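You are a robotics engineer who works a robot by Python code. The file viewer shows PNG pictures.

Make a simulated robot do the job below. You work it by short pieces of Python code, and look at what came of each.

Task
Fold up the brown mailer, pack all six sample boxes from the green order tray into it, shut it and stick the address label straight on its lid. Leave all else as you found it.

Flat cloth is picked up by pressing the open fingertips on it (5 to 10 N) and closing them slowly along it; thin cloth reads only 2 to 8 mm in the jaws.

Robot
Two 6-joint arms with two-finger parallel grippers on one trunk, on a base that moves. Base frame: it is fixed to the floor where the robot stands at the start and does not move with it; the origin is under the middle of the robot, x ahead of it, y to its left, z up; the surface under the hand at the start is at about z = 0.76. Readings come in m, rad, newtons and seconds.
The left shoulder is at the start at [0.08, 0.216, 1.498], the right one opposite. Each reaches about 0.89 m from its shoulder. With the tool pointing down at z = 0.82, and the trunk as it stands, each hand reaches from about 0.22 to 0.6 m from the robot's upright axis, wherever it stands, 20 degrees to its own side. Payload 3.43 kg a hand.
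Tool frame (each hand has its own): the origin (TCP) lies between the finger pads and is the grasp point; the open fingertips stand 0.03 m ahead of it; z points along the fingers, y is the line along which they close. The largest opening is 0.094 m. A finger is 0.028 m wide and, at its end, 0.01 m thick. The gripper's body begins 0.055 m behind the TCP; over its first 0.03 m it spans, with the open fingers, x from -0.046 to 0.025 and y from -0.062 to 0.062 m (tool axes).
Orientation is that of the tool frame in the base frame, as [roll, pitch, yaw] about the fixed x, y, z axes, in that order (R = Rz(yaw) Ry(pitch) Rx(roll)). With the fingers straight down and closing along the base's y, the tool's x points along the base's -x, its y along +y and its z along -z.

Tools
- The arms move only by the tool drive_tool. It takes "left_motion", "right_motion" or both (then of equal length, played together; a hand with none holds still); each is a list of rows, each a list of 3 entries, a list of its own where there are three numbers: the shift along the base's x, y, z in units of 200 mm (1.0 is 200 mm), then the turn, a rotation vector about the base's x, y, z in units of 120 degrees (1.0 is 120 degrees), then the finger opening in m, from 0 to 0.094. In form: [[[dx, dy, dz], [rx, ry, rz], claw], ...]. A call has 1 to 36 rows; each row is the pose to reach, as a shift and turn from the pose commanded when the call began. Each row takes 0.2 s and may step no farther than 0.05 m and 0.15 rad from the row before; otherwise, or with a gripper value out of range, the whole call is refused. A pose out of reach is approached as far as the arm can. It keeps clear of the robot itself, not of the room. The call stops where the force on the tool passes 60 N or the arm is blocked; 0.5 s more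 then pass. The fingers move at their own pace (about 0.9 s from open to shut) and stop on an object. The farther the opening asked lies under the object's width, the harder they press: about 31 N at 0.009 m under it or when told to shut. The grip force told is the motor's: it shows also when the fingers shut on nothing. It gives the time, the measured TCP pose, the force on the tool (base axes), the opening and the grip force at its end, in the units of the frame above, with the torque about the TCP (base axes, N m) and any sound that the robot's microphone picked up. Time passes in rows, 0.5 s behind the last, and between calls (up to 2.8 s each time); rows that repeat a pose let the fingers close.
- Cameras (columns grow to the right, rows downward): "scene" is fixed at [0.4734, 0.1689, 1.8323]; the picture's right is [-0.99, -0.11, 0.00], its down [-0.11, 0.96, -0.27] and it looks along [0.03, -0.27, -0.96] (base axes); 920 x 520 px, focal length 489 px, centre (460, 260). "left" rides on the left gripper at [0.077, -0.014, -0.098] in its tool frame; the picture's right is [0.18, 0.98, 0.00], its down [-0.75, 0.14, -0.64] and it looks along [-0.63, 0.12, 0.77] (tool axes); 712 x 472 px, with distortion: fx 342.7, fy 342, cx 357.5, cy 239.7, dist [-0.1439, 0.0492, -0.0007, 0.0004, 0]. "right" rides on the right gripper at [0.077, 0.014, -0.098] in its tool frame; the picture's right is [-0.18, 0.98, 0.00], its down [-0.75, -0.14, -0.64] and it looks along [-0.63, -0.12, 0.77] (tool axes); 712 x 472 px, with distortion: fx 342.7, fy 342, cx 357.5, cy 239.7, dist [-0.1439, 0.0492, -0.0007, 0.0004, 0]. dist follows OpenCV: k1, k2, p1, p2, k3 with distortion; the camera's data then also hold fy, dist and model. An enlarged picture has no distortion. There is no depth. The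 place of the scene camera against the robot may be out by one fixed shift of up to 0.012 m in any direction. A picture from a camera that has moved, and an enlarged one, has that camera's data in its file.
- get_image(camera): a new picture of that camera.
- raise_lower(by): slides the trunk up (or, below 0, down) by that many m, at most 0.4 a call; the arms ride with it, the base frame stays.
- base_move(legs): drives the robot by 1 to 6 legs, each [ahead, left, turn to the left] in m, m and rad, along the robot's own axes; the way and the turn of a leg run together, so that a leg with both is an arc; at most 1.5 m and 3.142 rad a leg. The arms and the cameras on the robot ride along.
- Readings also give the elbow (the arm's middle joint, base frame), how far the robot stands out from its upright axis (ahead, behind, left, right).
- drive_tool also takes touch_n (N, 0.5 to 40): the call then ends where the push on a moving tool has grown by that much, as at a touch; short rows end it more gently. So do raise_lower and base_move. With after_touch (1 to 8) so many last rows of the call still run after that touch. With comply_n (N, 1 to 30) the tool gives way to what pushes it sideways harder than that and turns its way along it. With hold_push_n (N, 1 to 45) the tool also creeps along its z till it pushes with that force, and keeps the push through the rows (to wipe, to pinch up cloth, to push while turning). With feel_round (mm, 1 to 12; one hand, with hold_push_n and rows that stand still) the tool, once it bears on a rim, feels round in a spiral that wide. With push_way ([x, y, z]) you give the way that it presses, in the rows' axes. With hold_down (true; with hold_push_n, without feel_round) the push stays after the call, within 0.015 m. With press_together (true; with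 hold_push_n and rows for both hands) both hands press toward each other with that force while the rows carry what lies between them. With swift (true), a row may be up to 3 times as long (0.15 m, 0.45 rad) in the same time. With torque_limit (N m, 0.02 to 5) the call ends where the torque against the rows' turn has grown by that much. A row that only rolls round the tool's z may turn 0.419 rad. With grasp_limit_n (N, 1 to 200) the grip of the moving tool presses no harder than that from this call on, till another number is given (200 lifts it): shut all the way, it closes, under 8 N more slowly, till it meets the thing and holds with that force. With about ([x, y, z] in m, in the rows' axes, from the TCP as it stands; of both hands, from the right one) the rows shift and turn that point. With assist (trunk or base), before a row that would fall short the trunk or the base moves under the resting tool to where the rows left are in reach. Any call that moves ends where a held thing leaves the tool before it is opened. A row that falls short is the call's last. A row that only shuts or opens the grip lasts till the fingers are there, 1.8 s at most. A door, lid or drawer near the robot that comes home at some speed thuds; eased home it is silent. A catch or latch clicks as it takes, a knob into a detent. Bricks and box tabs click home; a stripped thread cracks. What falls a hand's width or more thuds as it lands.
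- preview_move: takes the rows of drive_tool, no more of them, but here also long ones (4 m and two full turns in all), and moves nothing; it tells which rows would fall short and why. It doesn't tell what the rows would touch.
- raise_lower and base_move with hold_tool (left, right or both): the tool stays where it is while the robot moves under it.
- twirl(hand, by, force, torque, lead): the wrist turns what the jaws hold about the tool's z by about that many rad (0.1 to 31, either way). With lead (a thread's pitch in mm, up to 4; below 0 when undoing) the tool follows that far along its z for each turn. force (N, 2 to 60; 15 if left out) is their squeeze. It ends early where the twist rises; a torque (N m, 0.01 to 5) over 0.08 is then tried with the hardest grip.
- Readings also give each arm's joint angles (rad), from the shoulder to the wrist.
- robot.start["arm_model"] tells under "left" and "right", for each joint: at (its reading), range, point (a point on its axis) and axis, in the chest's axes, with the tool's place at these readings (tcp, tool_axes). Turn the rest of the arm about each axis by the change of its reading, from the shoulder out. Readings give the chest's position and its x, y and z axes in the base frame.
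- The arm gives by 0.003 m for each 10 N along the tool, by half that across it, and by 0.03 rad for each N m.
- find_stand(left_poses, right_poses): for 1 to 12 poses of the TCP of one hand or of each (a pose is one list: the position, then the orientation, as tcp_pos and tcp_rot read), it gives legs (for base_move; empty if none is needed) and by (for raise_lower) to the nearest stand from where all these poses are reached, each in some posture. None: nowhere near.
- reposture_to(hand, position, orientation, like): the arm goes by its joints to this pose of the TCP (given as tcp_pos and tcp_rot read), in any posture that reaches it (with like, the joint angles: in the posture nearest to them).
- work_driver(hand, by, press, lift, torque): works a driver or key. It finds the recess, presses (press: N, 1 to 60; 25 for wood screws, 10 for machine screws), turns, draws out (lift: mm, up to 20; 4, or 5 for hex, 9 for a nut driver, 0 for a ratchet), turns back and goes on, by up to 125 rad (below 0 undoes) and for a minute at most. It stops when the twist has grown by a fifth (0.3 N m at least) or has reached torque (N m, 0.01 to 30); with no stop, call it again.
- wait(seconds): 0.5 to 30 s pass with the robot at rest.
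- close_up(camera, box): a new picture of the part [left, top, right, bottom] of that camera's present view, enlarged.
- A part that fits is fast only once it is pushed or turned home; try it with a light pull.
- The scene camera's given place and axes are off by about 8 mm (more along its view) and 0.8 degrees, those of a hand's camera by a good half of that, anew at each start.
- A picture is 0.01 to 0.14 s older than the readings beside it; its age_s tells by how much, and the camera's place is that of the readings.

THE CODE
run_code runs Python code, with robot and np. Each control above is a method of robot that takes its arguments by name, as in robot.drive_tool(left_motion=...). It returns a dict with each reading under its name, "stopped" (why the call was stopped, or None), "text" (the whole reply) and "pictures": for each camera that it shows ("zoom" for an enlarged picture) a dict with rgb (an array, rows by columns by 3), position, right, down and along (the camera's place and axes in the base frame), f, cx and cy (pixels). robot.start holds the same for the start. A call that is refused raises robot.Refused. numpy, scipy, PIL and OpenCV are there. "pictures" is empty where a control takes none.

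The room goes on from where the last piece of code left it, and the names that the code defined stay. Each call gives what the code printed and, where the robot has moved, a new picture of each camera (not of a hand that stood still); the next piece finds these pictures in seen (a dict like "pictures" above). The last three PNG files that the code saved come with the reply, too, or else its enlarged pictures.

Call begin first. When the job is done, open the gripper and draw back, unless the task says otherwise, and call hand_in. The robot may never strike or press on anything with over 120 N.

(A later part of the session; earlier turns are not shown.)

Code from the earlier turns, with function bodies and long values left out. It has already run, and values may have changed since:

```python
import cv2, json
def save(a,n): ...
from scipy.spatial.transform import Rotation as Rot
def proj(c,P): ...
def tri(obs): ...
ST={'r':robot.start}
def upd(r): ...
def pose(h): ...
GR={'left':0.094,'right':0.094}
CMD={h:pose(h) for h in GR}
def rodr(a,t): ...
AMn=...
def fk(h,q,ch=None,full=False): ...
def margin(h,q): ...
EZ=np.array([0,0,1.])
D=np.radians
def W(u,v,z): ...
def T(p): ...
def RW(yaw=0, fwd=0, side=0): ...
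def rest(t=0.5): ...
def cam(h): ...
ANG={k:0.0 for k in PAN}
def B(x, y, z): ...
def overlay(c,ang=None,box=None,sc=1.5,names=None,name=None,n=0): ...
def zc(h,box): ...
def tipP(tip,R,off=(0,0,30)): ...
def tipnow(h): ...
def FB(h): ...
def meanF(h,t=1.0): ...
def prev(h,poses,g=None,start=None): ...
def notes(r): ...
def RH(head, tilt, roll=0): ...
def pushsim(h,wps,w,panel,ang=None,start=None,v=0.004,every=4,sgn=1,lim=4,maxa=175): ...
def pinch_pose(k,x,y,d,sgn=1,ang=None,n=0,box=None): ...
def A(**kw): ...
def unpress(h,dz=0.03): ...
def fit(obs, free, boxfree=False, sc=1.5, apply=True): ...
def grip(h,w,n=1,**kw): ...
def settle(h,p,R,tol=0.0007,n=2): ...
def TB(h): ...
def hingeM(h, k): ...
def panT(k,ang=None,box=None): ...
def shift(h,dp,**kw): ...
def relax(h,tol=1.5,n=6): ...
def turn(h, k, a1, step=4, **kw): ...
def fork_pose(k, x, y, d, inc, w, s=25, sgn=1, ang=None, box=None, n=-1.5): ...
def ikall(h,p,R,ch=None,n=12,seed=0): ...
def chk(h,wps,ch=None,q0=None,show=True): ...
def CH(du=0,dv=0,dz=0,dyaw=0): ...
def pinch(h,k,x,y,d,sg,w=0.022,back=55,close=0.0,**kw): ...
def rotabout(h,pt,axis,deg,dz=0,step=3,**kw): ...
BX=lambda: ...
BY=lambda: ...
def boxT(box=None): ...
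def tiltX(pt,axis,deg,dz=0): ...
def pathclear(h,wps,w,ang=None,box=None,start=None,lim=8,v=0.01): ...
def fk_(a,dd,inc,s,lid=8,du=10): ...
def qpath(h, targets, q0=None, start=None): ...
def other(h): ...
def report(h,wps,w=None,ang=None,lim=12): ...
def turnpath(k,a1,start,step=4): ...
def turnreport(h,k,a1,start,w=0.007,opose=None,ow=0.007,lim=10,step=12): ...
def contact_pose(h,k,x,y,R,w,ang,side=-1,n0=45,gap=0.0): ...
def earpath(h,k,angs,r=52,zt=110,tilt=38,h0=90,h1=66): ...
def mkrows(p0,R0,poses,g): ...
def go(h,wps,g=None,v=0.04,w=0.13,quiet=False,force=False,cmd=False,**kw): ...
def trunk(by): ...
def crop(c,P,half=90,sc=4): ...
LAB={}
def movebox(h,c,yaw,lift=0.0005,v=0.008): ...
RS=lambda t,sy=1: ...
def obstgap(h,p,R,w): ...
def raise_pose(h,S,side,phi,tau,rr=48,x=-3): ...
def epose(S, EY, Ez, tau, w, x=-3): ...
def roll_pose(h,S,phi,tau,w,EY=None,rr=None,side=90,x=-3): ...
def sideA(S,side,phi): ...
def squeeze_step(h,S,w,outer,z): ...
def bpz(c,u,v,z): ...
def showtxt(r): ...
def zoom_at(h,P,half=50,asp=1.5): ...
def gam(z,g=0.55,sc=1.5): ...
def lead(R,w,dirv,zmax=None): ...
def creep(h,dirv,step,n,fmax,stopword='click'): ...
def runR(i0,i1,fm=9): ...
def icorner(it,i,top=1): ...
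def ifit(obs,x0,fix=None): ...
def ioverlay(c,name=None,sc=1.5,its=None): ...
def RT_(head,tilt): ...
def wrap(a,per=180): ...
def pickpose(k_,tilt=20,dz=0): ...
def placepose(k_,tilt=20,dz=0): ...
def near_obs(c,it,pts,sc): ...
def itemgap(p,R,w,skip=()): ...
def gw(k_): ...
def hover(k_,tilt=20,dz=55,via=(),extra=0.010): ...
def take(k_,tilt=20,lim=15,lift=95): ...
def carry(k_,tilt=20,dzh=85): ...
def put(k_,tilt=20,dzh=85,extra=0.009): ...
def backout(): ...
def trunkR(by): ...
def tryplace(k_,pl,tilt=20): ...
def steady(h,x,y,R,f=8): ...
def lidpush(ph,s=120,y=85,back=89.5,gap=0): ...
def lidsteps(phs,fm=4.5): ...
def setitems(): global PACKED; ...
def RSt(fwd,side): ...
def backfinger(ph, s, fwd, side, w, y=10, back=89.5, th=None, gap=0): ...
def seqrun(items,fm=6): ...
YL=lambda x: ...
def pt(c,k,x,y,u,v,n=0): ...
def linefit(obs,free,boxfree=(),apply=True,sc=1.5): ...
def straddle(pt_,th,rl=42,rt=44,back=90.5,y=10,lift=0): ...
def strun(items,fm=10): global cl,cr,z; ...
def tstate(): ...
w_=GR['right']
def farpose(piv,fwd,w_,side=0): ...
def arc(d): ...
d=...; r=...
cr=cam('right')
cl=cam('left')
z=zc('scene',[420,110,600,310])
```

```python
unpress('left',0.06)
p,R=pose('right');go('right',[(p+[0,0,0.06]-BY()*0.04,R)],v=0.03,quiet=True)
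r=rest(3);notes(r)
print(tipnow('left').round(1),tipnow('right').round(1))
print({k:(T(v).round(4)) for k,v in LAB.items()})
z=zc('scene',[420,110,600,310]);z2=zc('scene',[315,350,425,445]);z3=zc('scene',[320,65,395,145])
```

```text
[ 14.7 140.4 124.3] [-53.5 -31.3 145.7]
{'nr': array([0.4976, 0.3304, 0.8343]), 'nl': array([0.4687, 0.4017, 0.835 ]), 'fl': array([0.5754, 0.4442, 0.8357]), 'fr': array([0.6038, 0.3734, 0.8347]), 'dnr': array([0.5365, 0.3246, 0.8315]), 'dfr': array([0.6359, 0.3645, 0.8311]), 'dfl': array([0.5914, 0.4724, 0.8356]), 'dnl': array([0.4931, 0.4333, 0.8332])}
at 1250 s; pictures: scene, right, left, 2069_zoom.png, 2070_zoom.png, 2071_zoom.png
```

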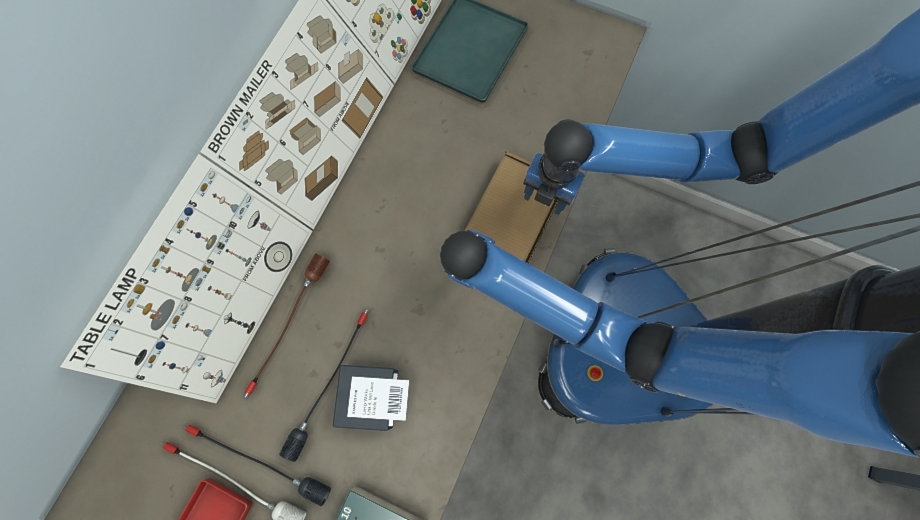

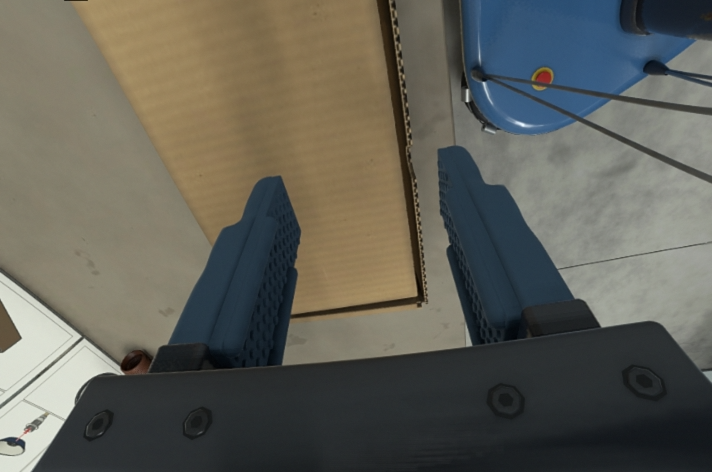

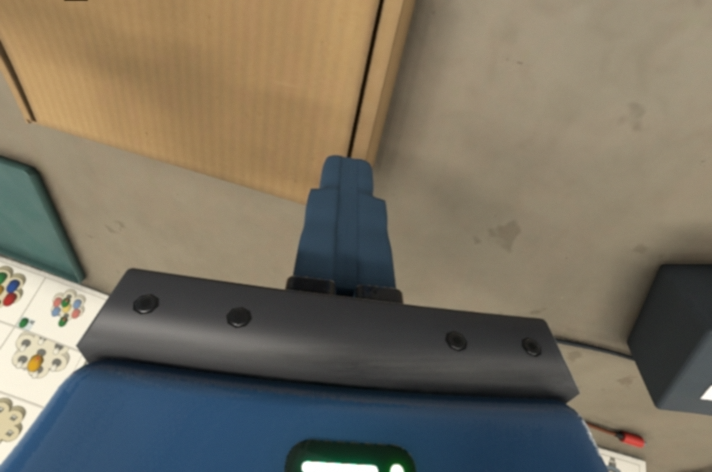

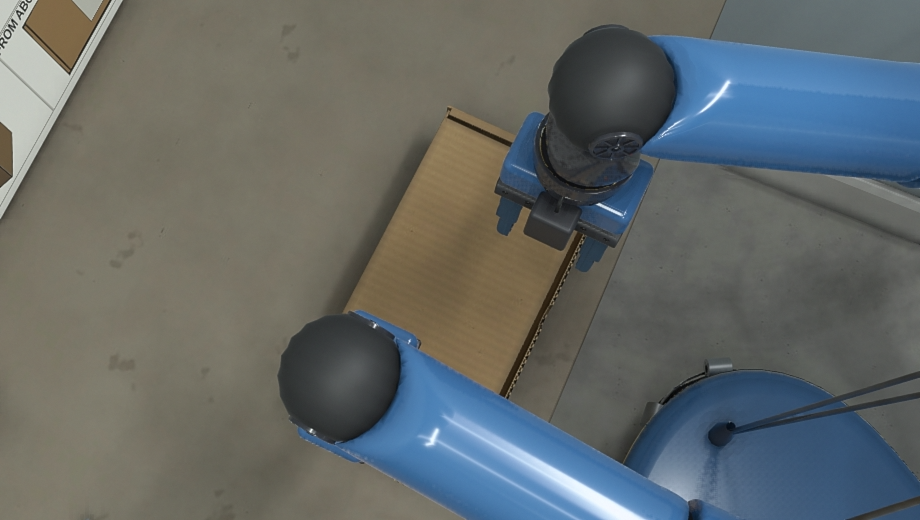

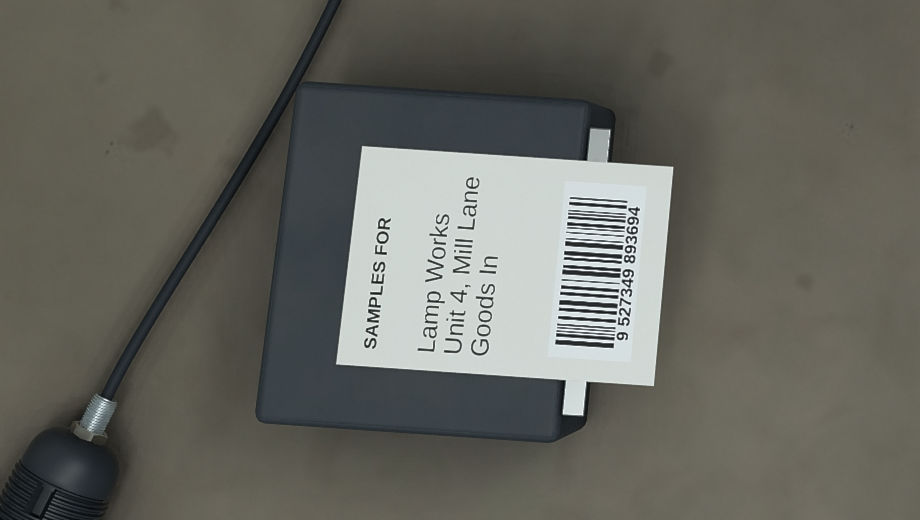

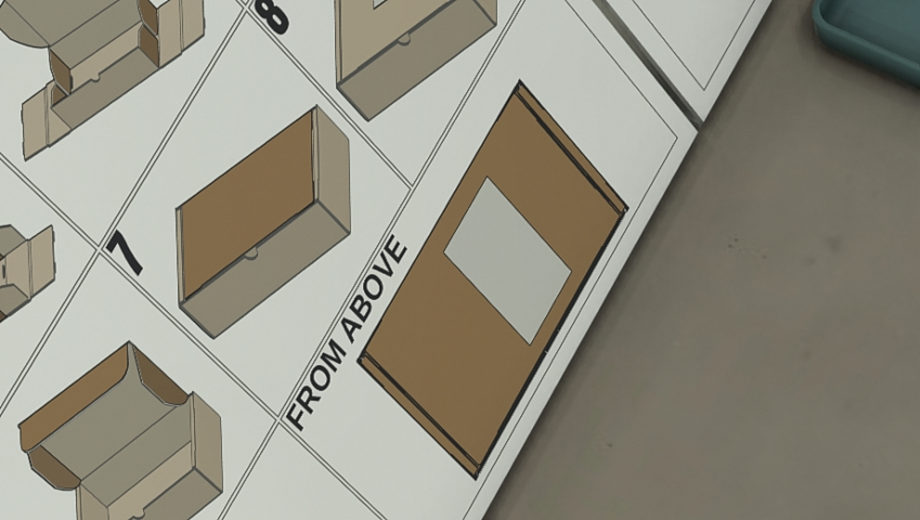

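```python
print(AMn['left']['rng'])
e1=(LAB['fr']+LAB['fl']-LAB['nr']-LAB['nl']);e1[2]=0;e1/=np.linalg.norm(e1);e2=np.cross(EZ,e1)
LN=(LAB['nr']+LAB['nl'])/2;LN[2]=0.8345
print('heading',np.degrees(np.arctan2(e1[1],e1[0])),LN)
def RL(d,tilt=0,s=1):
    # level tool along d, fingers closing vertically; s=+1: tool x (camera) to the left
    d=np.array(d,float);d[2]=0;d/=np.linalg.norm(d);l=np.cross(EZ,d)
    z=d*np.cos(D(tilt))-EZ*np.sin(D(tilt));x=s*l;y=np.cross(z,x);return np.c_[x,y,z]
for s in (1,-1):
    R=RL(e1,0,s);p=tipP(LN+e1*0.016,R)
    for du,dv,dz in ((0,0,0),(0,0,-0.1),(0,0,-0.2),(-0.12,0,-0.15),(-0.12,0,-0.25),(-0.1,0.15,-0.2),(-0.15,0.15,-0.2)):
        print('pick',s,du,dv,dz,[(q.round(2).tolist(),round(margin('left',q),2)) for q in ikall('left',p,R,CH(du,dv,dz),n=8)])
    R=RL(BX(),8,s);p=tipP(B(-40,0,83),R)
    for du,dv,dz in ((-0.12,0,-0.15),(-0.12,0,-0.25),(-0.12,-0.1,-0.2)):
        print('place',s,du,dv,dz,[(q.round(2).tolist(),round(margin('left',q),2)) for q in ikall('left',p,R,CH(du,dv,dz),n=8)])
```

```text
[[-1.8675  1.8675]
 [-1.1519  2.1642]
 [ 0.      0.    ]
 [ 0.0349  2.5656]
 [-2.8623  2.8623]
 [-2.0071  2.0071]
 [-3.002   3.002 ]]
heading 3.3641820609584423 [0.5744 0.1938 0.8345]
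pick 1 0 0 0 [([0.52, 0.19, 0.0, 0.49, -0.19, 0.9, -1.45], np.float64(0.45))]
pick 1 0 0 -0.1 [([0.52, -0.11, 0.0, 1.29, 2.76, -0.41, 1.92], np.float64(0.1)), ([0.52, -0.11, 0.0, 1.29, -0.38, 0.41, -1.22], np.float64(1.04))]
pick 1 0 0 -0.2 [([0.52, -0.2, 0.0, 1.72, 1.95, -0.16, 2.76], np.float64(0.24)), ([0.52, -0.2, 0.0, 1.71, -1.19, 0.16, -0.38], np.float64(0.85))]
pick 1 -0.12 0 -0.15 [([0.37, 0.14, 0.0, 1.18, 0.03, 0.25, -1.6], np.float64(1.15))]
pick 1 -0.12 0 -0.25 [([0.37, 0.08, 0.0, 1.57, -0.09, -0.08, -1.48], np.float64(0.99))]
pick 1 -0.1 0.15 -0.2 [([-0.04, -0.04, 0.0, 1.55, -1.7, -0.41, 0.14], np.float64(1.02)), ([-0.04, -0.04, 0.0, 1.55, 1.44, 0.41, -3.0], np.float64(0.0))]
pick 1 -0.15 0.15 -0.2 [([-0.03, 0.11, 0.0, 1.38, -1.75, -0.41, 0.2], np.float64(1.11)), ([-0.03, 0.11, 0.0, 1.38, 1.39, 0.41, -2.94], np.float64(0.06))]
place 1 -0.12 0 -0.15 [([-0.69, -0.03, 0.0, 1.52, -1.45, -0.65, -0.04], np.float64(1.05))]
place 1 -0.12 0 -0.25 [([-0.69, -0.04, 0.0, 1.85, -1.09, -0.75, -0.51], np.float64(0.72)), ([-0.69, -0.04, 0.0, 1.85, 2.05, 0.75, 2.63], np.float64(0.37))]
place 1 -0.12 -0.1 -0.2 [([-0.41, -0.19, 0.0, 1.83, -1.06, -0.43, -0.5], np.float64(0.73)), ([-0.41, -0.19, 0.0, 1.83, 2.08, 0.43, 2.65], np.float64(0.36))]
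pick -1 0 0 0 [([0.52, 0.19, 0.0, 0.49, -0.19, 0.9, 1.69], np.float64(0.45))]
pick -1 0 0 -0.1 [([0.53, -0.11, 0.0, 1.29, 2.76, -0.41, -1.22], np.float64(0.1)), ([0.52, -0.11, 0.0, 1.29, -0.38, 0.41, 1.92], np.float64(1.04))]
pick -1 0 0 -0.2 [([0.53, -0.2, 0.0, 1.71, 1.95, -0.16, -0.38], np.float64(0.85)), ([0.52, -0.2, 0.0, 1.71, -1.19, 0.16, 2.76], np.float64(0.24))]
pick -1 -0.12 0 -0.15 [([0.37, 0.14, 0.0, 1.18, 0.03, 0.25, 1.54], np.float64(1.14))]
pick -1 -0.12 0 -0.25 [([0.37, 0.08, 0.0, 1.57, -0.09, -0.08, 1.66], np.float64(0.99))]
pick -1 -0.1 0.15 -0.2 [([-0.04, -0.04, 0.0, 1.55, -1.7, -0.41, -3.0], np.float64(0.0)), ([-0.03, -0.04, 0.0, 1.55, 1.44, 0.41, 0.14], np.float64(1.02))]
pick -1 -0.15 0.15 -0.2 [([-0.03, 0.11, 0.0, 1.38, -1.75, -0.41, -2.94], np.float64(0.06)), ([-0.03, 0.11, 0.0, 1.38, 1.39, 0.41, 0.2], np.float64(1.18))]
place -1 -0.12 0 -0.15 [([-0.69, -0.03, 0.0, 1.52, 1.69, 0.65, -0.04], np.float64(1.05))]
place -1 -0.12 0 -0.25 [([-0.69, -0.04, 0.0, 1.85, -1.09, -0.75, 2.63], np.float64(0.37)), ([-0.69, -0.04, 0.0, 1.85, 2.05, 0.75, -0.51], np.float64(0.72))]
place -1 -0.12 -0.1 -0.2 [([-0.41, -0.19, 0.0, 1.83, -1.06, -0.43, 2.65], np.float64(0.36)), ([-0.41, -0.19, 0.0, 1.83, 2.08, 0.43, -0.5], np.float64(0.73))]
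at 1250 s; pictures: none, as the robot has not moved
```

```python
p,R=pose('right')
go('right',[(W(0.36,-0.33,1.03),RW(20,10,0))],g=0.0,quiet=True)
p,R=pose('left')
Rv=RT_(22,0)
tg=W(0.50,0.34,0.99)
print(report('left',[(p+[0,0,0.07],R),(tg,Rv)],0.0))
chk('left',[(p+[0,0,0.07],R),(tg,Rv)])
```

```text
left clear {} handgap 325 zmin 192 every row is in reach
{}
    0.0 0.12 [-0.06  0.24  0.    1.67  0.26 -1.89  0.13]
    0.0 0.08 [ 0.4   0.43  0.    1.43  0.   -1.86 -0.02]
at 1253 s; pictures: scene, right
```

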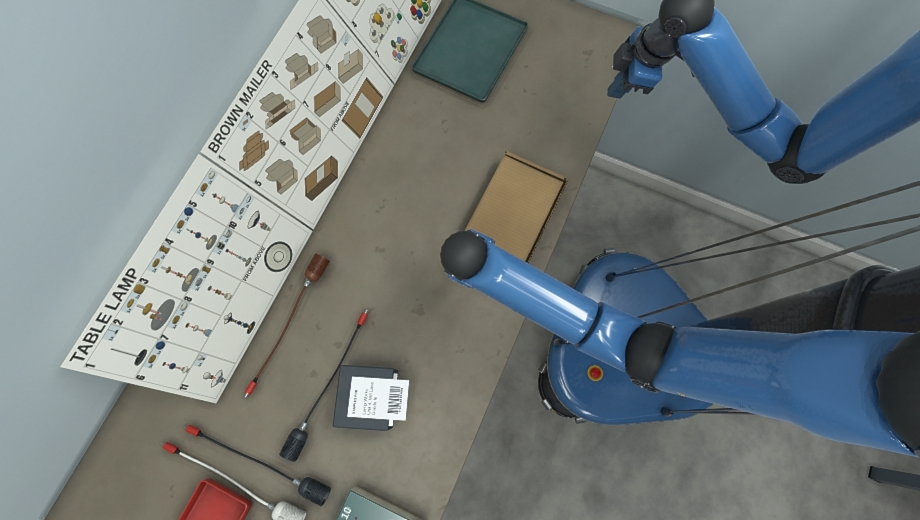

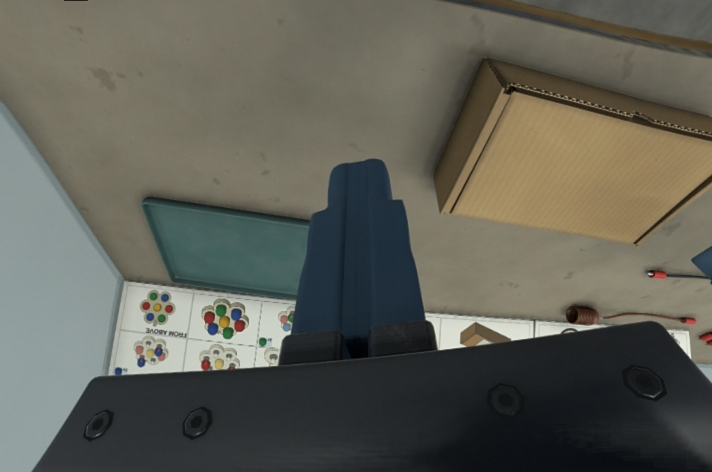

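```python
p,R=pose('left')
Rv=RT_(22,0)
go('left',[(p+[0,0,0.05],R),(W(0.51,0.385,0.96),Rv)],g=0.094,quiet=True);rest(0.5)
v1=cam('left');save(cv2.resize(v1['rgb'],None,fx=1.5,fy=1.5,interpolation=cv2.INTER_CUBIC),'o1.png')
zs=zc('scene',[420,110,600,310]);ANG.update(lid=91,back=90,tuck=88,front=89.3);overlay(zs,name='o2.png',names=['lid','front','stripL','stripR'])
print(proj(v1,np.array([LAB[k] for k in ('nr','nl','fl','fr')]))*1.5)
```

```text
[[423.4106  77.4513]
 [604.839  110.4999]
 [550.8648 325.9586]
 [411.7009 304.4574]]
at 1256 s; pictures: scene, left, o1.png, o2.png
```

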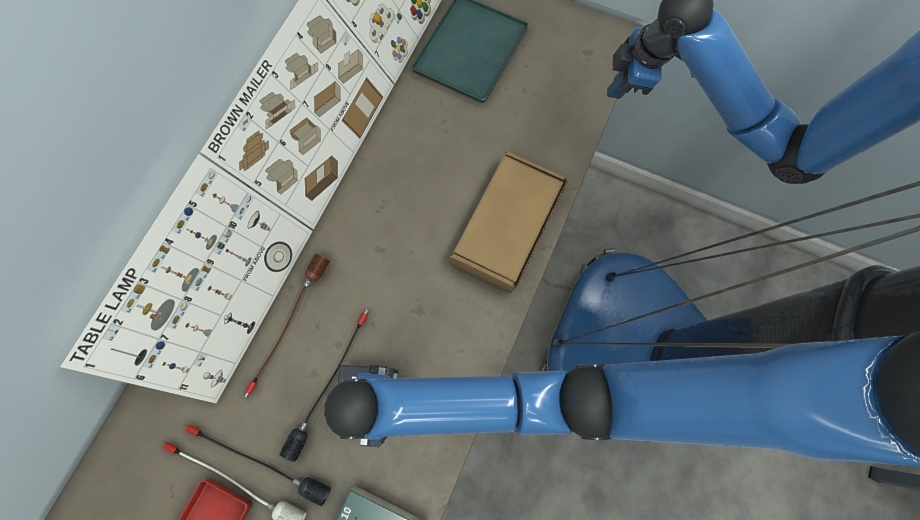

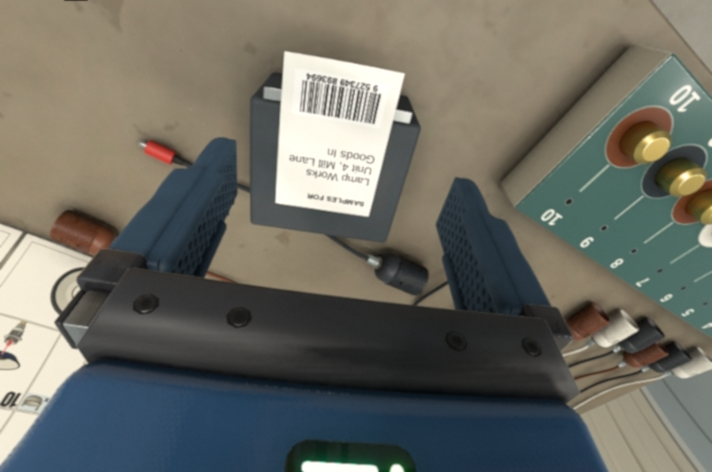

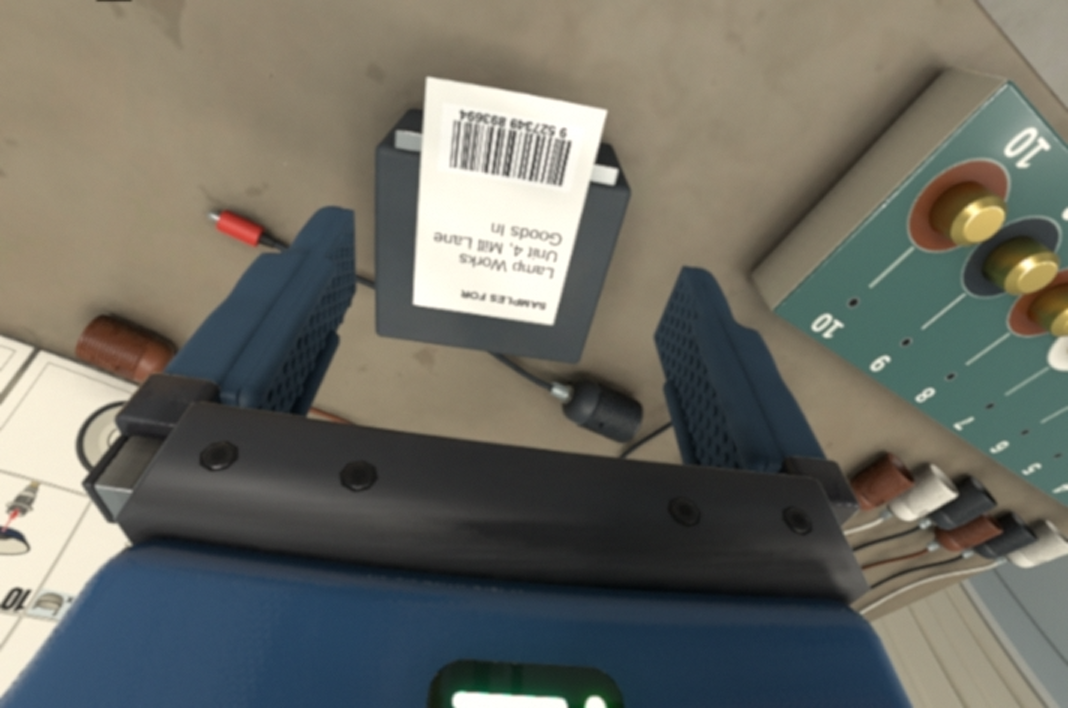

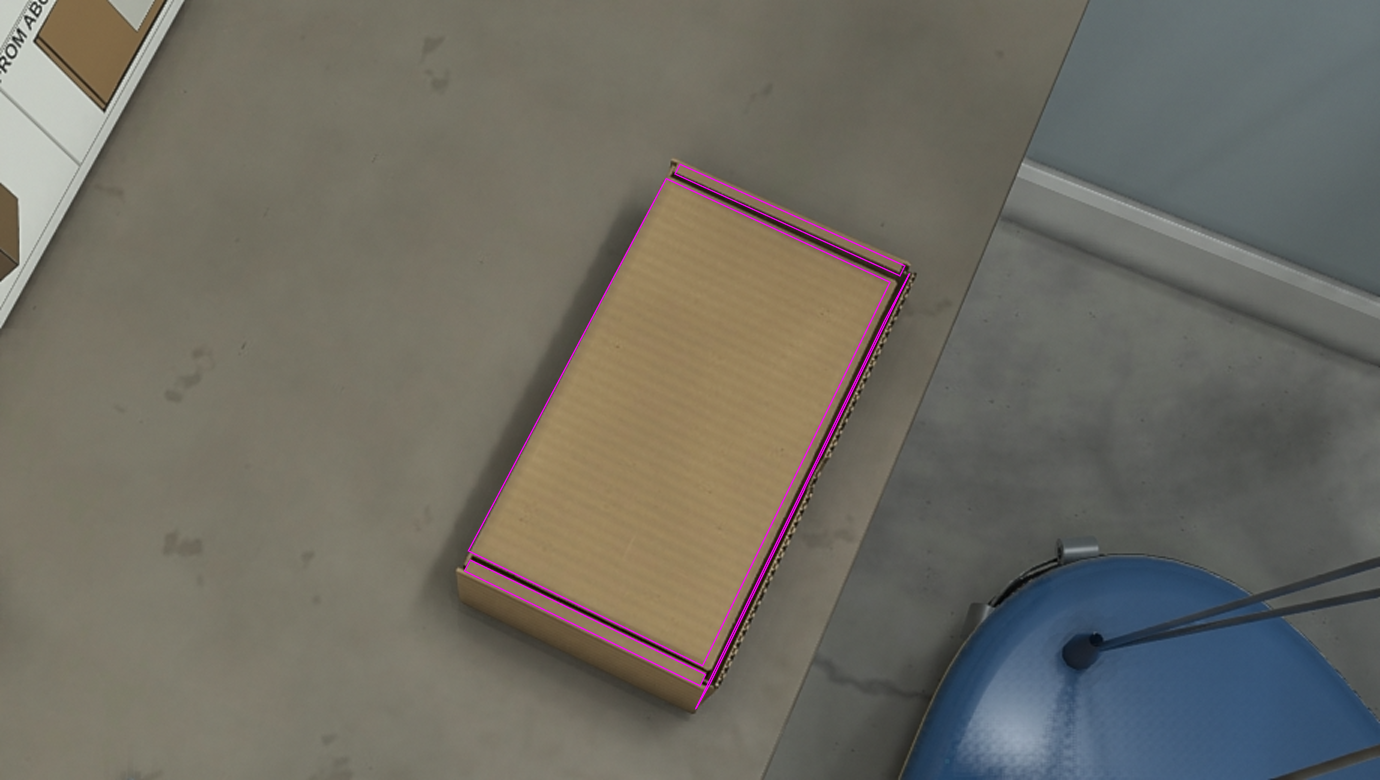

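```python
def quadfit(c,thr=None,seed=None):
    # sub-pixel corners of the white label
    im=c['rgb'].astype(np.float32);g=im.min(2)
    m=(g>(thr or 0.8*np.percentile(g,99.5))).astype(np.uint8)
    n,lab,st,_=cv2.connectedComponentsWithStats(m)
    i=lab[int(seed[1]),int(seed[0])];return lab==i
z1=zc('left',[240,30,450,240])
r=upd(robot.raise_lower(by=-0.07,hold_tool='both'));notes(r);rest(0.6)
for h in GR: CMD[h]=pose(h)
print(ST['r']['chest position'],pose('left')[0],pose('right')[0])
Rp=RL(e1,0,-1)
Pa=tipP(LN-e1*0.03+EZ*0.13,Rp);Pb=tipP(LN-e1*0.04,Rp)
for P in (Pa,Pb,tipP(LN+e1*0.016,Rp)): print([(q.round(2).tolist()) for q in ikall('left',P,Rp)])
print(ST['r']['left_joint angles'])
```

```text
>> ['right hand out of reach, approached as far as the arm can: row 1']
[-0.058, -0.0554, 1.4445] [0.6052 0.2033 0.9608] [ 0.2402 -0.4265  1.0302]
[[0.55, -0.28, 0.0, 1.58, 2.57, -0.32, -1.02], [0.55, -0.28, 0.0, 1.58, -0.58, 0.32, 2.12]]
[[0.55, -0.05, 0.0, 0.86, -0.26, 0.78, 1.76]]
[[0.52, 0.14, 0.0, 0.62, -0.2, 0.82, 1.71]]
[0.468, 0.513, 0.0, 1.23, 0.003, -1.751, -0.098]
at 1257 s; pictures: scene, 2083_zoom.png
```

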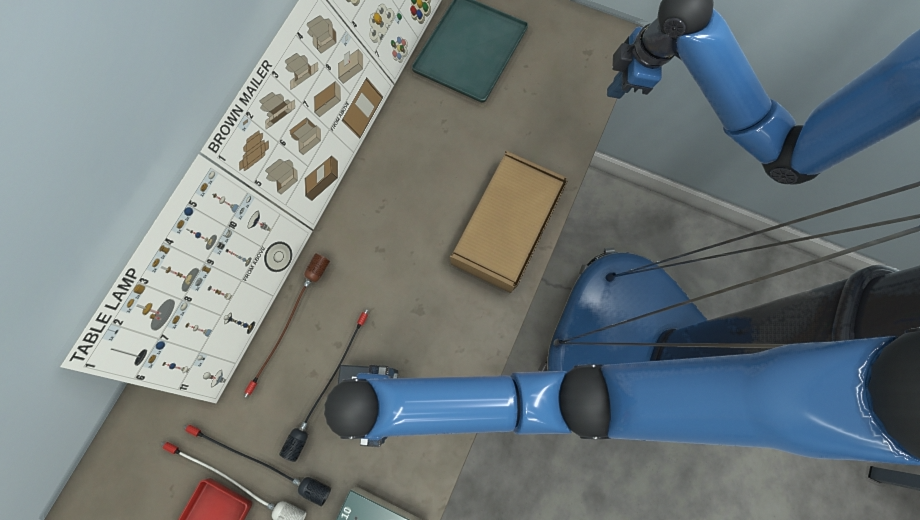

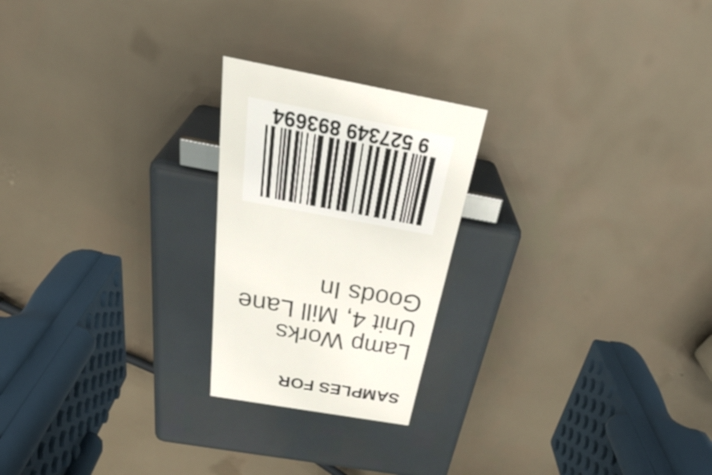

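```python
r=upd(robot.raise_lower(by=-0.06,hold_tool='left'));notes(r);rest(0.6)
for h in GR: CMD[h]=pose(h)
print(ST['r']['chest position'],pose('left')[0],pose('right')[0],ST['r']['left_joint angles'])
Pa=tipP(LN-e1*0.0+EZ*0.11,Rp);Pb=tipP(LN-e1*0.04,Rp)
for P in (Pa,Pb,tipP(LN+e1*0.016,Rp)): print([(q.round(2).tolist()) for q in ikall('left',P,Rp)])
wps=qpath('left',[(Pa,Rp,np.array([0.55,-0.2,0,1.6,-0.6,0.3,2.1]))])
print(len(wps),report('left',wps,0.03),min(obstgap('left',p,R,0.094) for p,R in wps))
print([T(p).round(3).tolist() for p,R in wps[::4]])
```

```text
[-0.0587, -0.0556, 1.3864] [0.6061 0.2045 0.9611] [ 0.2403 -0.4271  0.9721] [0.468, 0.539, 0.0, 1.372, 0.003, -1.918, -0.098]
[[0.53, -0.23, 0.0, 1.66, 2.3, -0.21, -0.74], [0.53, -0.23, 0.0, 1.66, -0.84, 0.21, 2.4]]
[[0.56, -0.2, 0.0, 1.25, 2.79, -0.55, -1.26], [0.56, -0.2, 0.0, 1.25, -0.36, 0.55, 1.88]]
[[0.52, -0.05, 0.0, 1.11, 2.85, -0.53, -1.32], [0.52, -0.05, 0.0, 1.11, -0.29, 0.53, 1.82]]
left clear {} handgap 494 zmin 102 every row is in reach
29 {} 31.13358176181149
[[0.511, 0.395, 0.951], [0.512, 0.427, 0.919], [0.508, 0.454, 0.902], [0.502, 0.469, 0.9], [0.494, 0.468, 0.908], [0.485, 0.449, 0.921], [0.473, 0.411, 0.934], [0.455, 0.355, 0.944]]
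at 1260 s; pictures: scene, right
```

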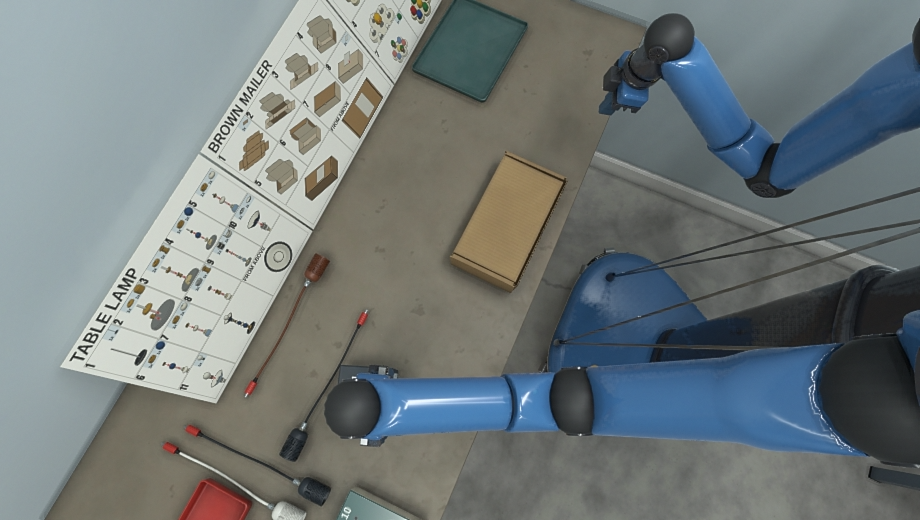

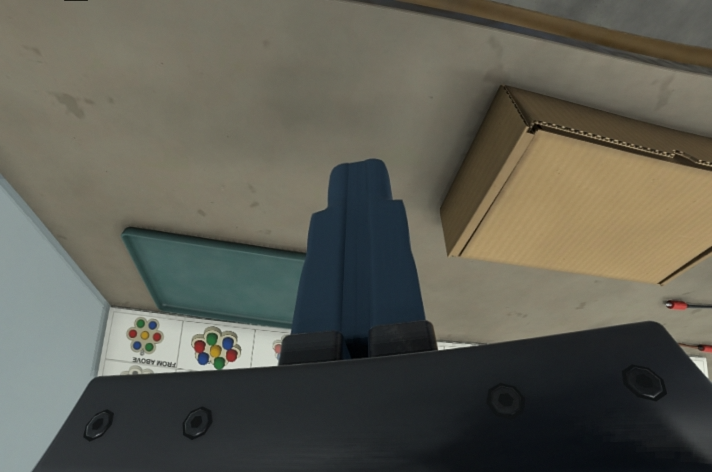

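```python
def jpath(h,qs,step=0.09):
    q=np.array(ST['r'][h+'_joint angles'],float);p0,R0=pose(h);pf,Rf=fk(h,q);dp=p0-pf;dR=R0@Rf.T;out=[]
    for q1 in qs:
        q1=np.array(q1,float);n=int(np.ceil(np.abs(q1-q).max()/step))
        for f in np.linspace(0,1,n+1)[1:]:
            pp,RR=fk(h,q+(q1-q)*f);out.append((pp+dp,dR@RR))
        q=q1
    return out
qs=[(0.48,0.2,0,1.65,0,-1.35,0.3),(0.5,-0.1,0,1.75,0,-0.75,0.8),(0.5,-0.25,0,1.72,0,-0.2,1.2),(0.52,-0.3,0,1.55,0,0.35,1.57)]
wps=jpath('left',qs)
print(len(wps),report('left',wps,0.03),min(obstgap('left',p,R,0.03) for p,R in wps))
print([T(p).round(3).tolist() for p,R in wps[::3]+[wps[-1]]],T(tipP(LN-e1*0.04,Rp)))
```

```text
left clear {} handgap 494 zmin 83 every row is in reach
28 {} 9.292247248258027
[[0.51, 0.388, 0.949], [0.509, 0.39, 0.922], [0.501, 0.39, 0.911], [0.488, 0.387, 0.892], [0.468, 0.381, 0.884], [0.457, 0.377, 0.885], [0.447, 0.371, 0.891], [0.435, 0.366, 0.897], [0.423, 0.364, 0.898], [0.406, 0.358, 0.901], [0.406, 0.358, 0.901]] [0.4182 0.34   0.8345]
at 1260 s; pictures: scene
```

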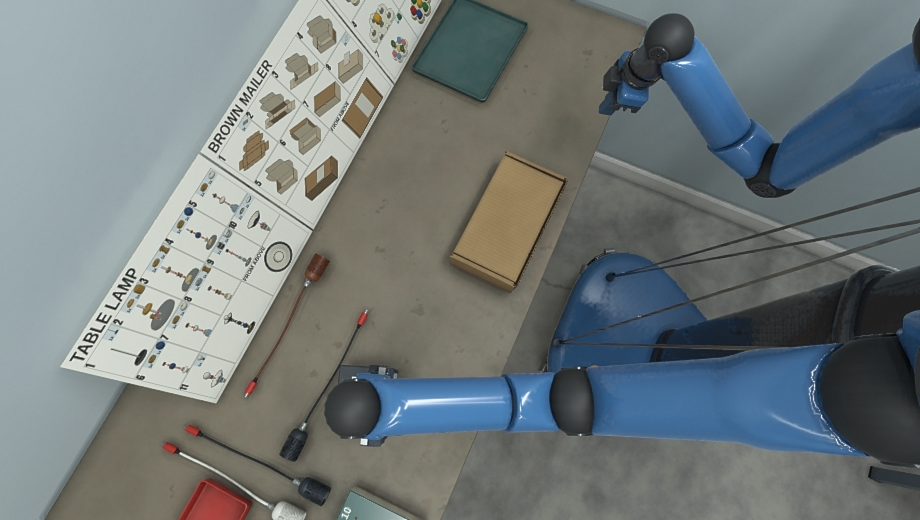

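```python
p0,R0=pose('left');q=np.array(ST['r']['left_joint angles'])
pp,RR,pts,axs=fk('left',q,None,True)
ax=axs[5];ax[2]=0;ax/=np.linalg.norm(ax);dpl=np.cross(ax,EZ);dpl*=np.sign(dpl@e1);lp=np.cross(EZ,dpl)
print(np.degrees(np.arctan2(dpl[1],dpl[0])))
Rend=RL(dpl,0,-1)
Rstart_=rodr(lp,D(90))@Rend
rollang=Rot.from_matrix(Rstart_.T@R0).as_rotvec();print(rollang)
wps=[]
for f in np.linspace(0,1,21)[1:]:
    R=rodr(lp,D(90*(1-f)))@Rend@Rot.from_rotvec(rollang*(1-f)).as_matrix()
    wps.append((p0-dpl*0.11*f-EZ*0.05*f**3,R))
res=chk('left',wps,show=False);print([r_[2].round(2).tolist() for r_ in res[::3]+[res[-1]]])
print(report('left',wps,0.03),min(obstgap('left',p,R,0.03) for p,R in wps),T(wps[-1][0]))
```

```text
8.728607453206081
[-0.004   0.009   1.6695]
[[0.47, 0.48, 0.0, 1.47, 0.0, -1.88, -0.01], [0.47, 0.3, 0.0, 1.72, 0.0, -1.71, 0.24], [0.47, 0.12, 0.0, 1.89, 0.0, -1.47, 0.48], [0.47, -0.05, 0.0, 1.98, 0.0, -1.15, 0.73], [0.47, -0.2, 0.0, 1.98, 0.0, -0.76, 0.98], [0.47, -0.3, 0.0, 1.89, 0.0, -0.34, 1.23], [0.47, -0.34, 0.0, 1.71, 0.01, 0.12, 1.48], [0.47, -0.33, 0.0, 1.63, 0.01, 0.27, 1.56]]
left clear {} handgap 473 zmin 101 every row is in reach
{} 68.08255071812722 [0.4121 0.3359 0.9111]
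at 1260 s; pictures: scene
```

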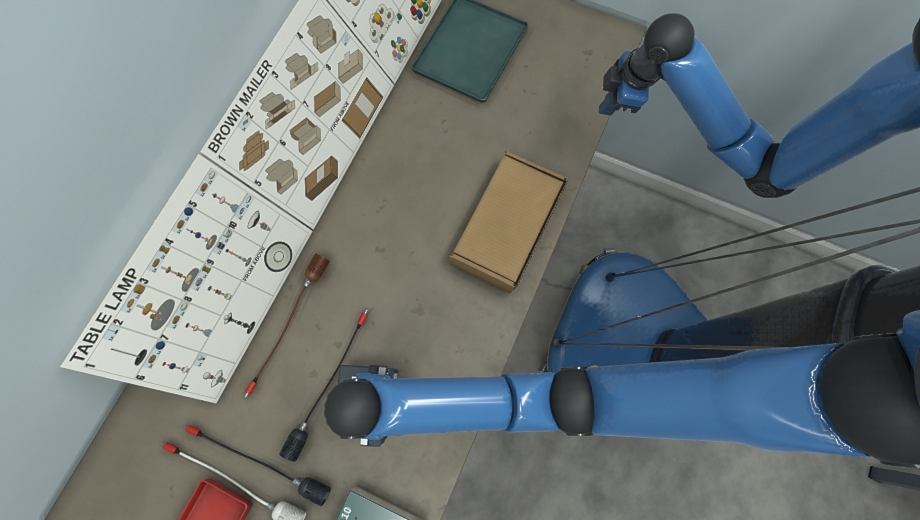

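```python
r=go('left',wps,g=0.024,quiet=True);print(r['left_joint angles'])
r=go('left',[(tipP(LN-e1*0.045+EZ*0.03,Rp),Rp)],v=0.02,w=0.05,quiet=True);rest(0.6);print(r['left_joint angles'],r['left_elbow'])
v2=cam('left');save(cv2.resize(v2['rgb'],None,fx=1.5,fy=1.5,interpolation=cv2.INTER_CUBIC),'o1.png')
print(proj(v2,np.array([LAB[k] for k in ('nr','nl','fl','fr')]))*1.5)
```

```text
[0.463, -0.333, 0.0, 1.637, 0.014, 0.264, 1.557]
[0.557, -0.262, 0.0, 1.417, -0.417, 0.449, 1.957] [0.0267, 0.1092, 1.0284]
[[630.9367 128.2377]
 [575.5532 311.5826]
 [561.7429 200.3216]
 [595.4797  66.4456]]
at 1266 s; pictures: scene, left, o1.png
```

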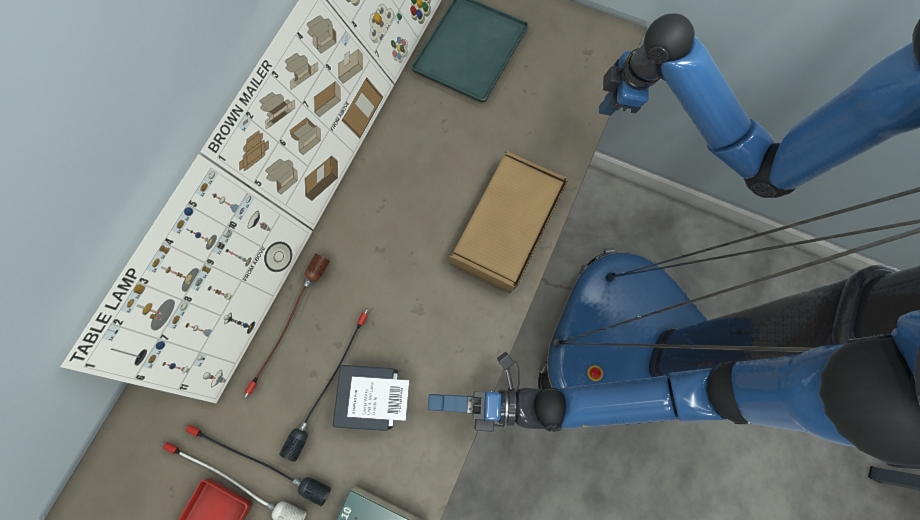

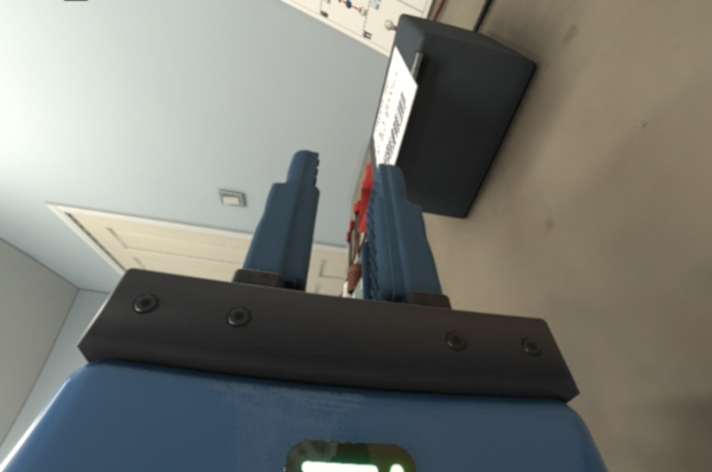

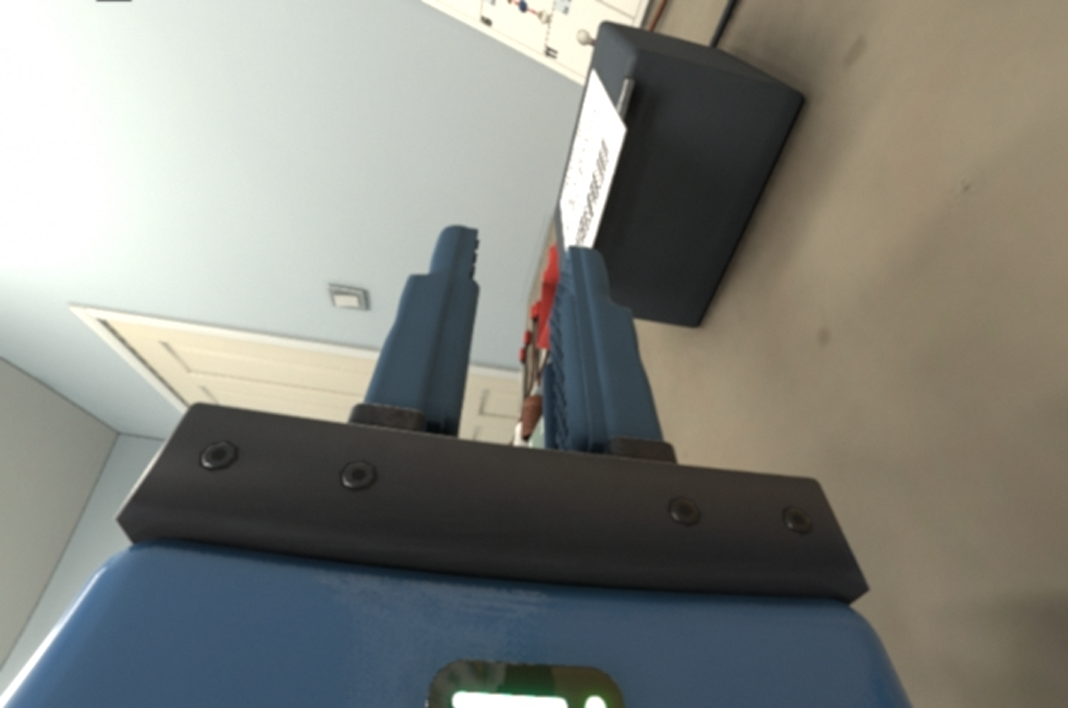

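```python
z2=zc('left',[340,20,460,180]);save(cv2.resize(z2['rgb'],None,fx=1.5,fy=1.5,interpolation=cv2.INTER_CUBIC),'o1.png')
r=go('left',[(tipP(LN-e1*0.02+EZ*0.001,Rp),Rp)],v=0.008,w=0.05,quiet=True);rest(0.6);print(r['left_joint angles'],FB('left'))
z3=zc('left',[290,30,440,230]);save(cv2.resize(z3['rgb'],None,fx=1.5,fy=1.5,interpolation=cv2.INTER_CUBIC),'o2.png')
for z in (z2,z3): print(proj(z,np.array([LAB[k] for k in ('nr','nl','fl','fr')]))*1.5)
print(proj(z1,np.array([LAB[k] for k in ('nr','nl','fl','fr')])))
```

```text
[0.546, -0.15, 0.0, 1.211, -0.346, 0.538, 1.868] [-0.1866 -0.3655 -0.1   ]
[[613.8861 307.5501]
 [455.6628 825.5729]
 [418.9707 518.074 ]
 [516.9146 122.857 ]]
[[529.7222 221.5827]
 [436.6018 695.2342]
 [453.859  409.0006]
 [516.5348  58.3065]]
[[218.0413  56.549 ]
 [484.6514 110.3386]
 [405.3666 426.431 ]
 [207.815  395.3989]]
at 1268 s; pictures: scene, left, o1.png, o2.png
```

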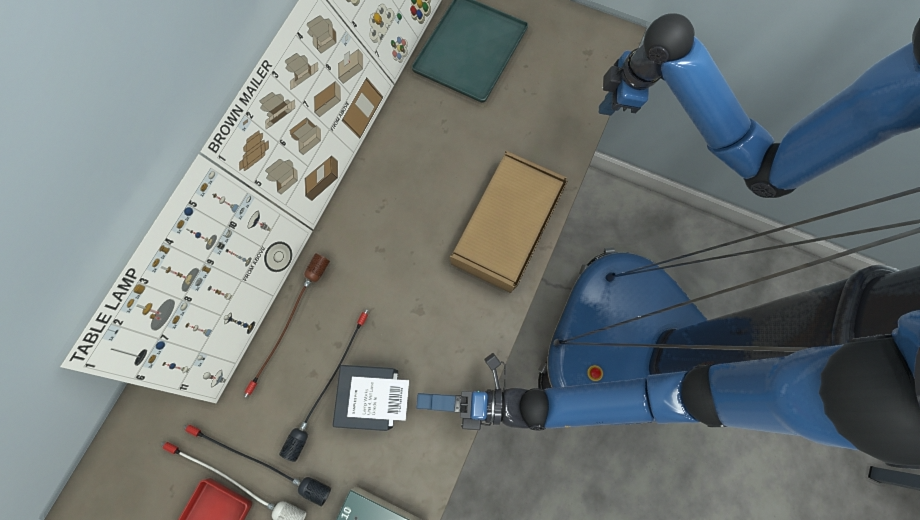

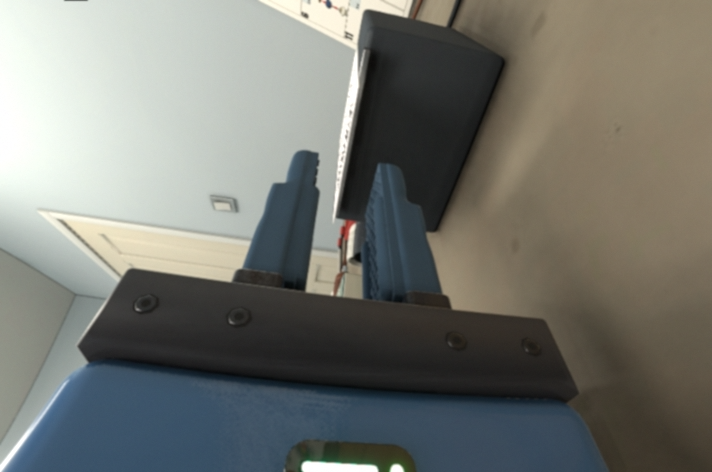

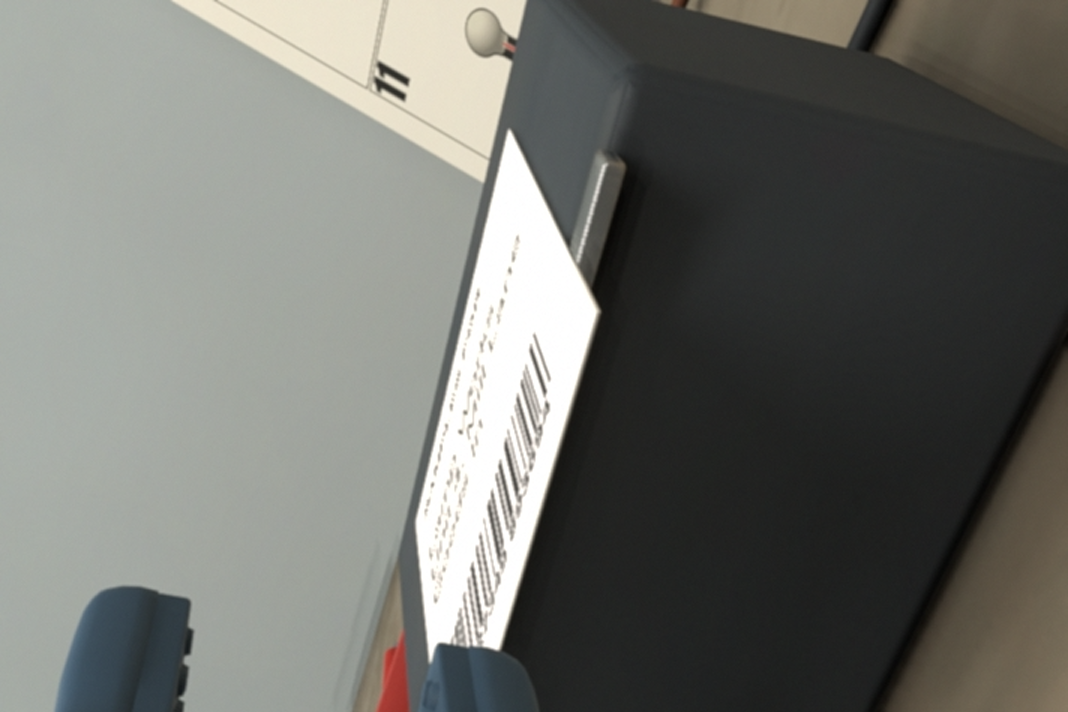

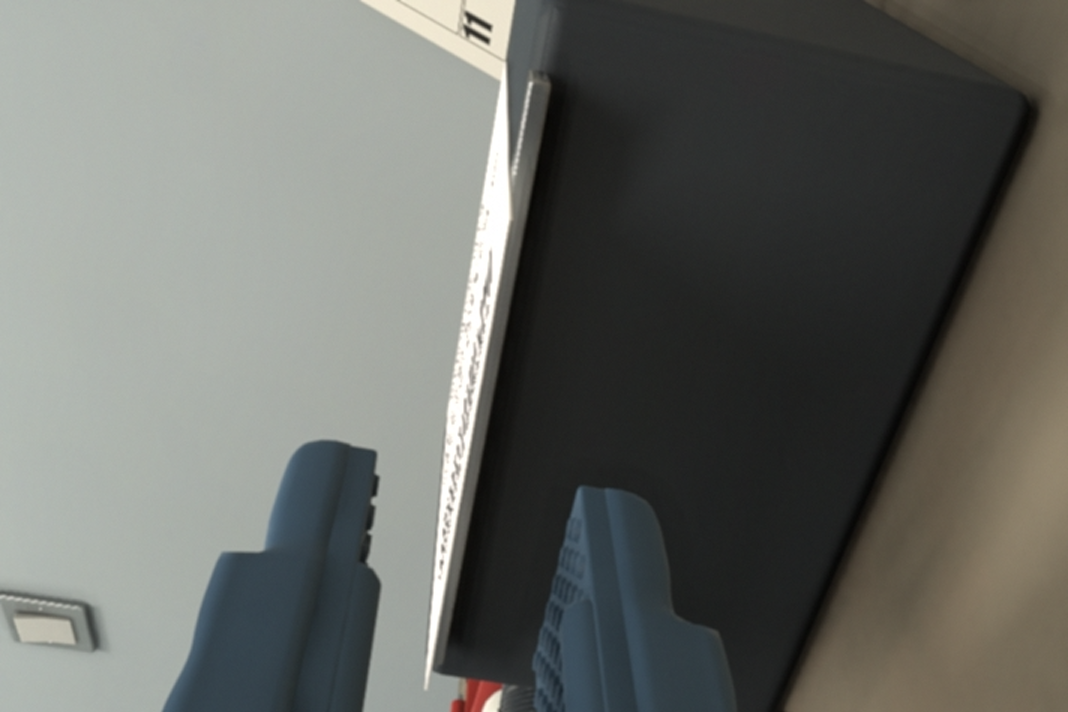

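```python
L2={}
for k,o in dict(nr=[(z1,223,56),(z2,600/1.5,312/1.5),(z3,511/1.5,220/1.5)],nl=[(z1,487,110),(z3,425/1.5,690/1.5)],fr=[(z1,210,397),(z2,510/1.5,129/1.5),(z3,505/1.5,62/1.5)],fl=[(z1,409,425),(z2,416/1.5,524/1.5)],
   mr=[(z1,181,139),(z2,612/1.5,155/1.5),(z3,537/1.5,72/1.5)]).items():
    L2[k],res=tri(o);print(k,T(L2[k]).round(4),(np.array(res)*1000).round(1))
f1=L2['fr']+L2['fl']-L2['nr']-L2['nl'];print(np.linalg.norm(f1)/2,np.degrees(np.arctan2(f1[1],f1[0])),f1[2]/2)
f2=L2['nl']+L2['fl']-L2['nr']-L2['fr'];print(np.linalg.norm(f2)/2,np.degrees(np.arctan2(f2[1],f2[0]))-90,f2[2]/2)
LN2=(L2['nr']+L2['nl'])/2;print(LN2,LN,'metal',(L2['mr']-LN2)@e1)
# where are the finger tips in the picture against the model?
p,R=pose('left');wl=ST['r']['left_gripper_width'];print(wl,p,np.degrees(Rot.from_matrix(R@Rp.T).as_rotvec()))
print(proj(z3,np.array([p+R@np.array([0.014,-wl/2,0.03]),p+R@np.array([0.014,wl/2,0.03]),p+R@np.array([-0.014,wl/2,0.03])]))*1.5)
```

```text
nr [0.4968 0.331  0.8362] [0.9 0.3 0.8]
nl [0.4686 0.4014 0.8371] [0.6 0.6]
fr [0.6028 0.3741 0.8363] [0.1 0.6 0.6]
fl [0.5739 0.4447 0.8362] [0.1 0.1]
mr [0.5242 0.3287 0.8347] [1.4 0.3 1.2]
0.11412973500989604 3.7380926829259504 -0.0003702803130209986
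0.07611717212935161 3.5596078235078465 0.00039749940560174224
[0.5739 0.1941 0.8367] [0.5744 0.1938 0.8345] metal 0.024585158529996296
0.0243 [0.5219 0.1903 0.8363] [ 0.2348 -0.0893  0.0044]
[[382.8441 455.6159]
 [574.8208 488.5109]
 [530.4808 665.4825]]
at 1268 s; pictures: none, as the robot has not moved
```

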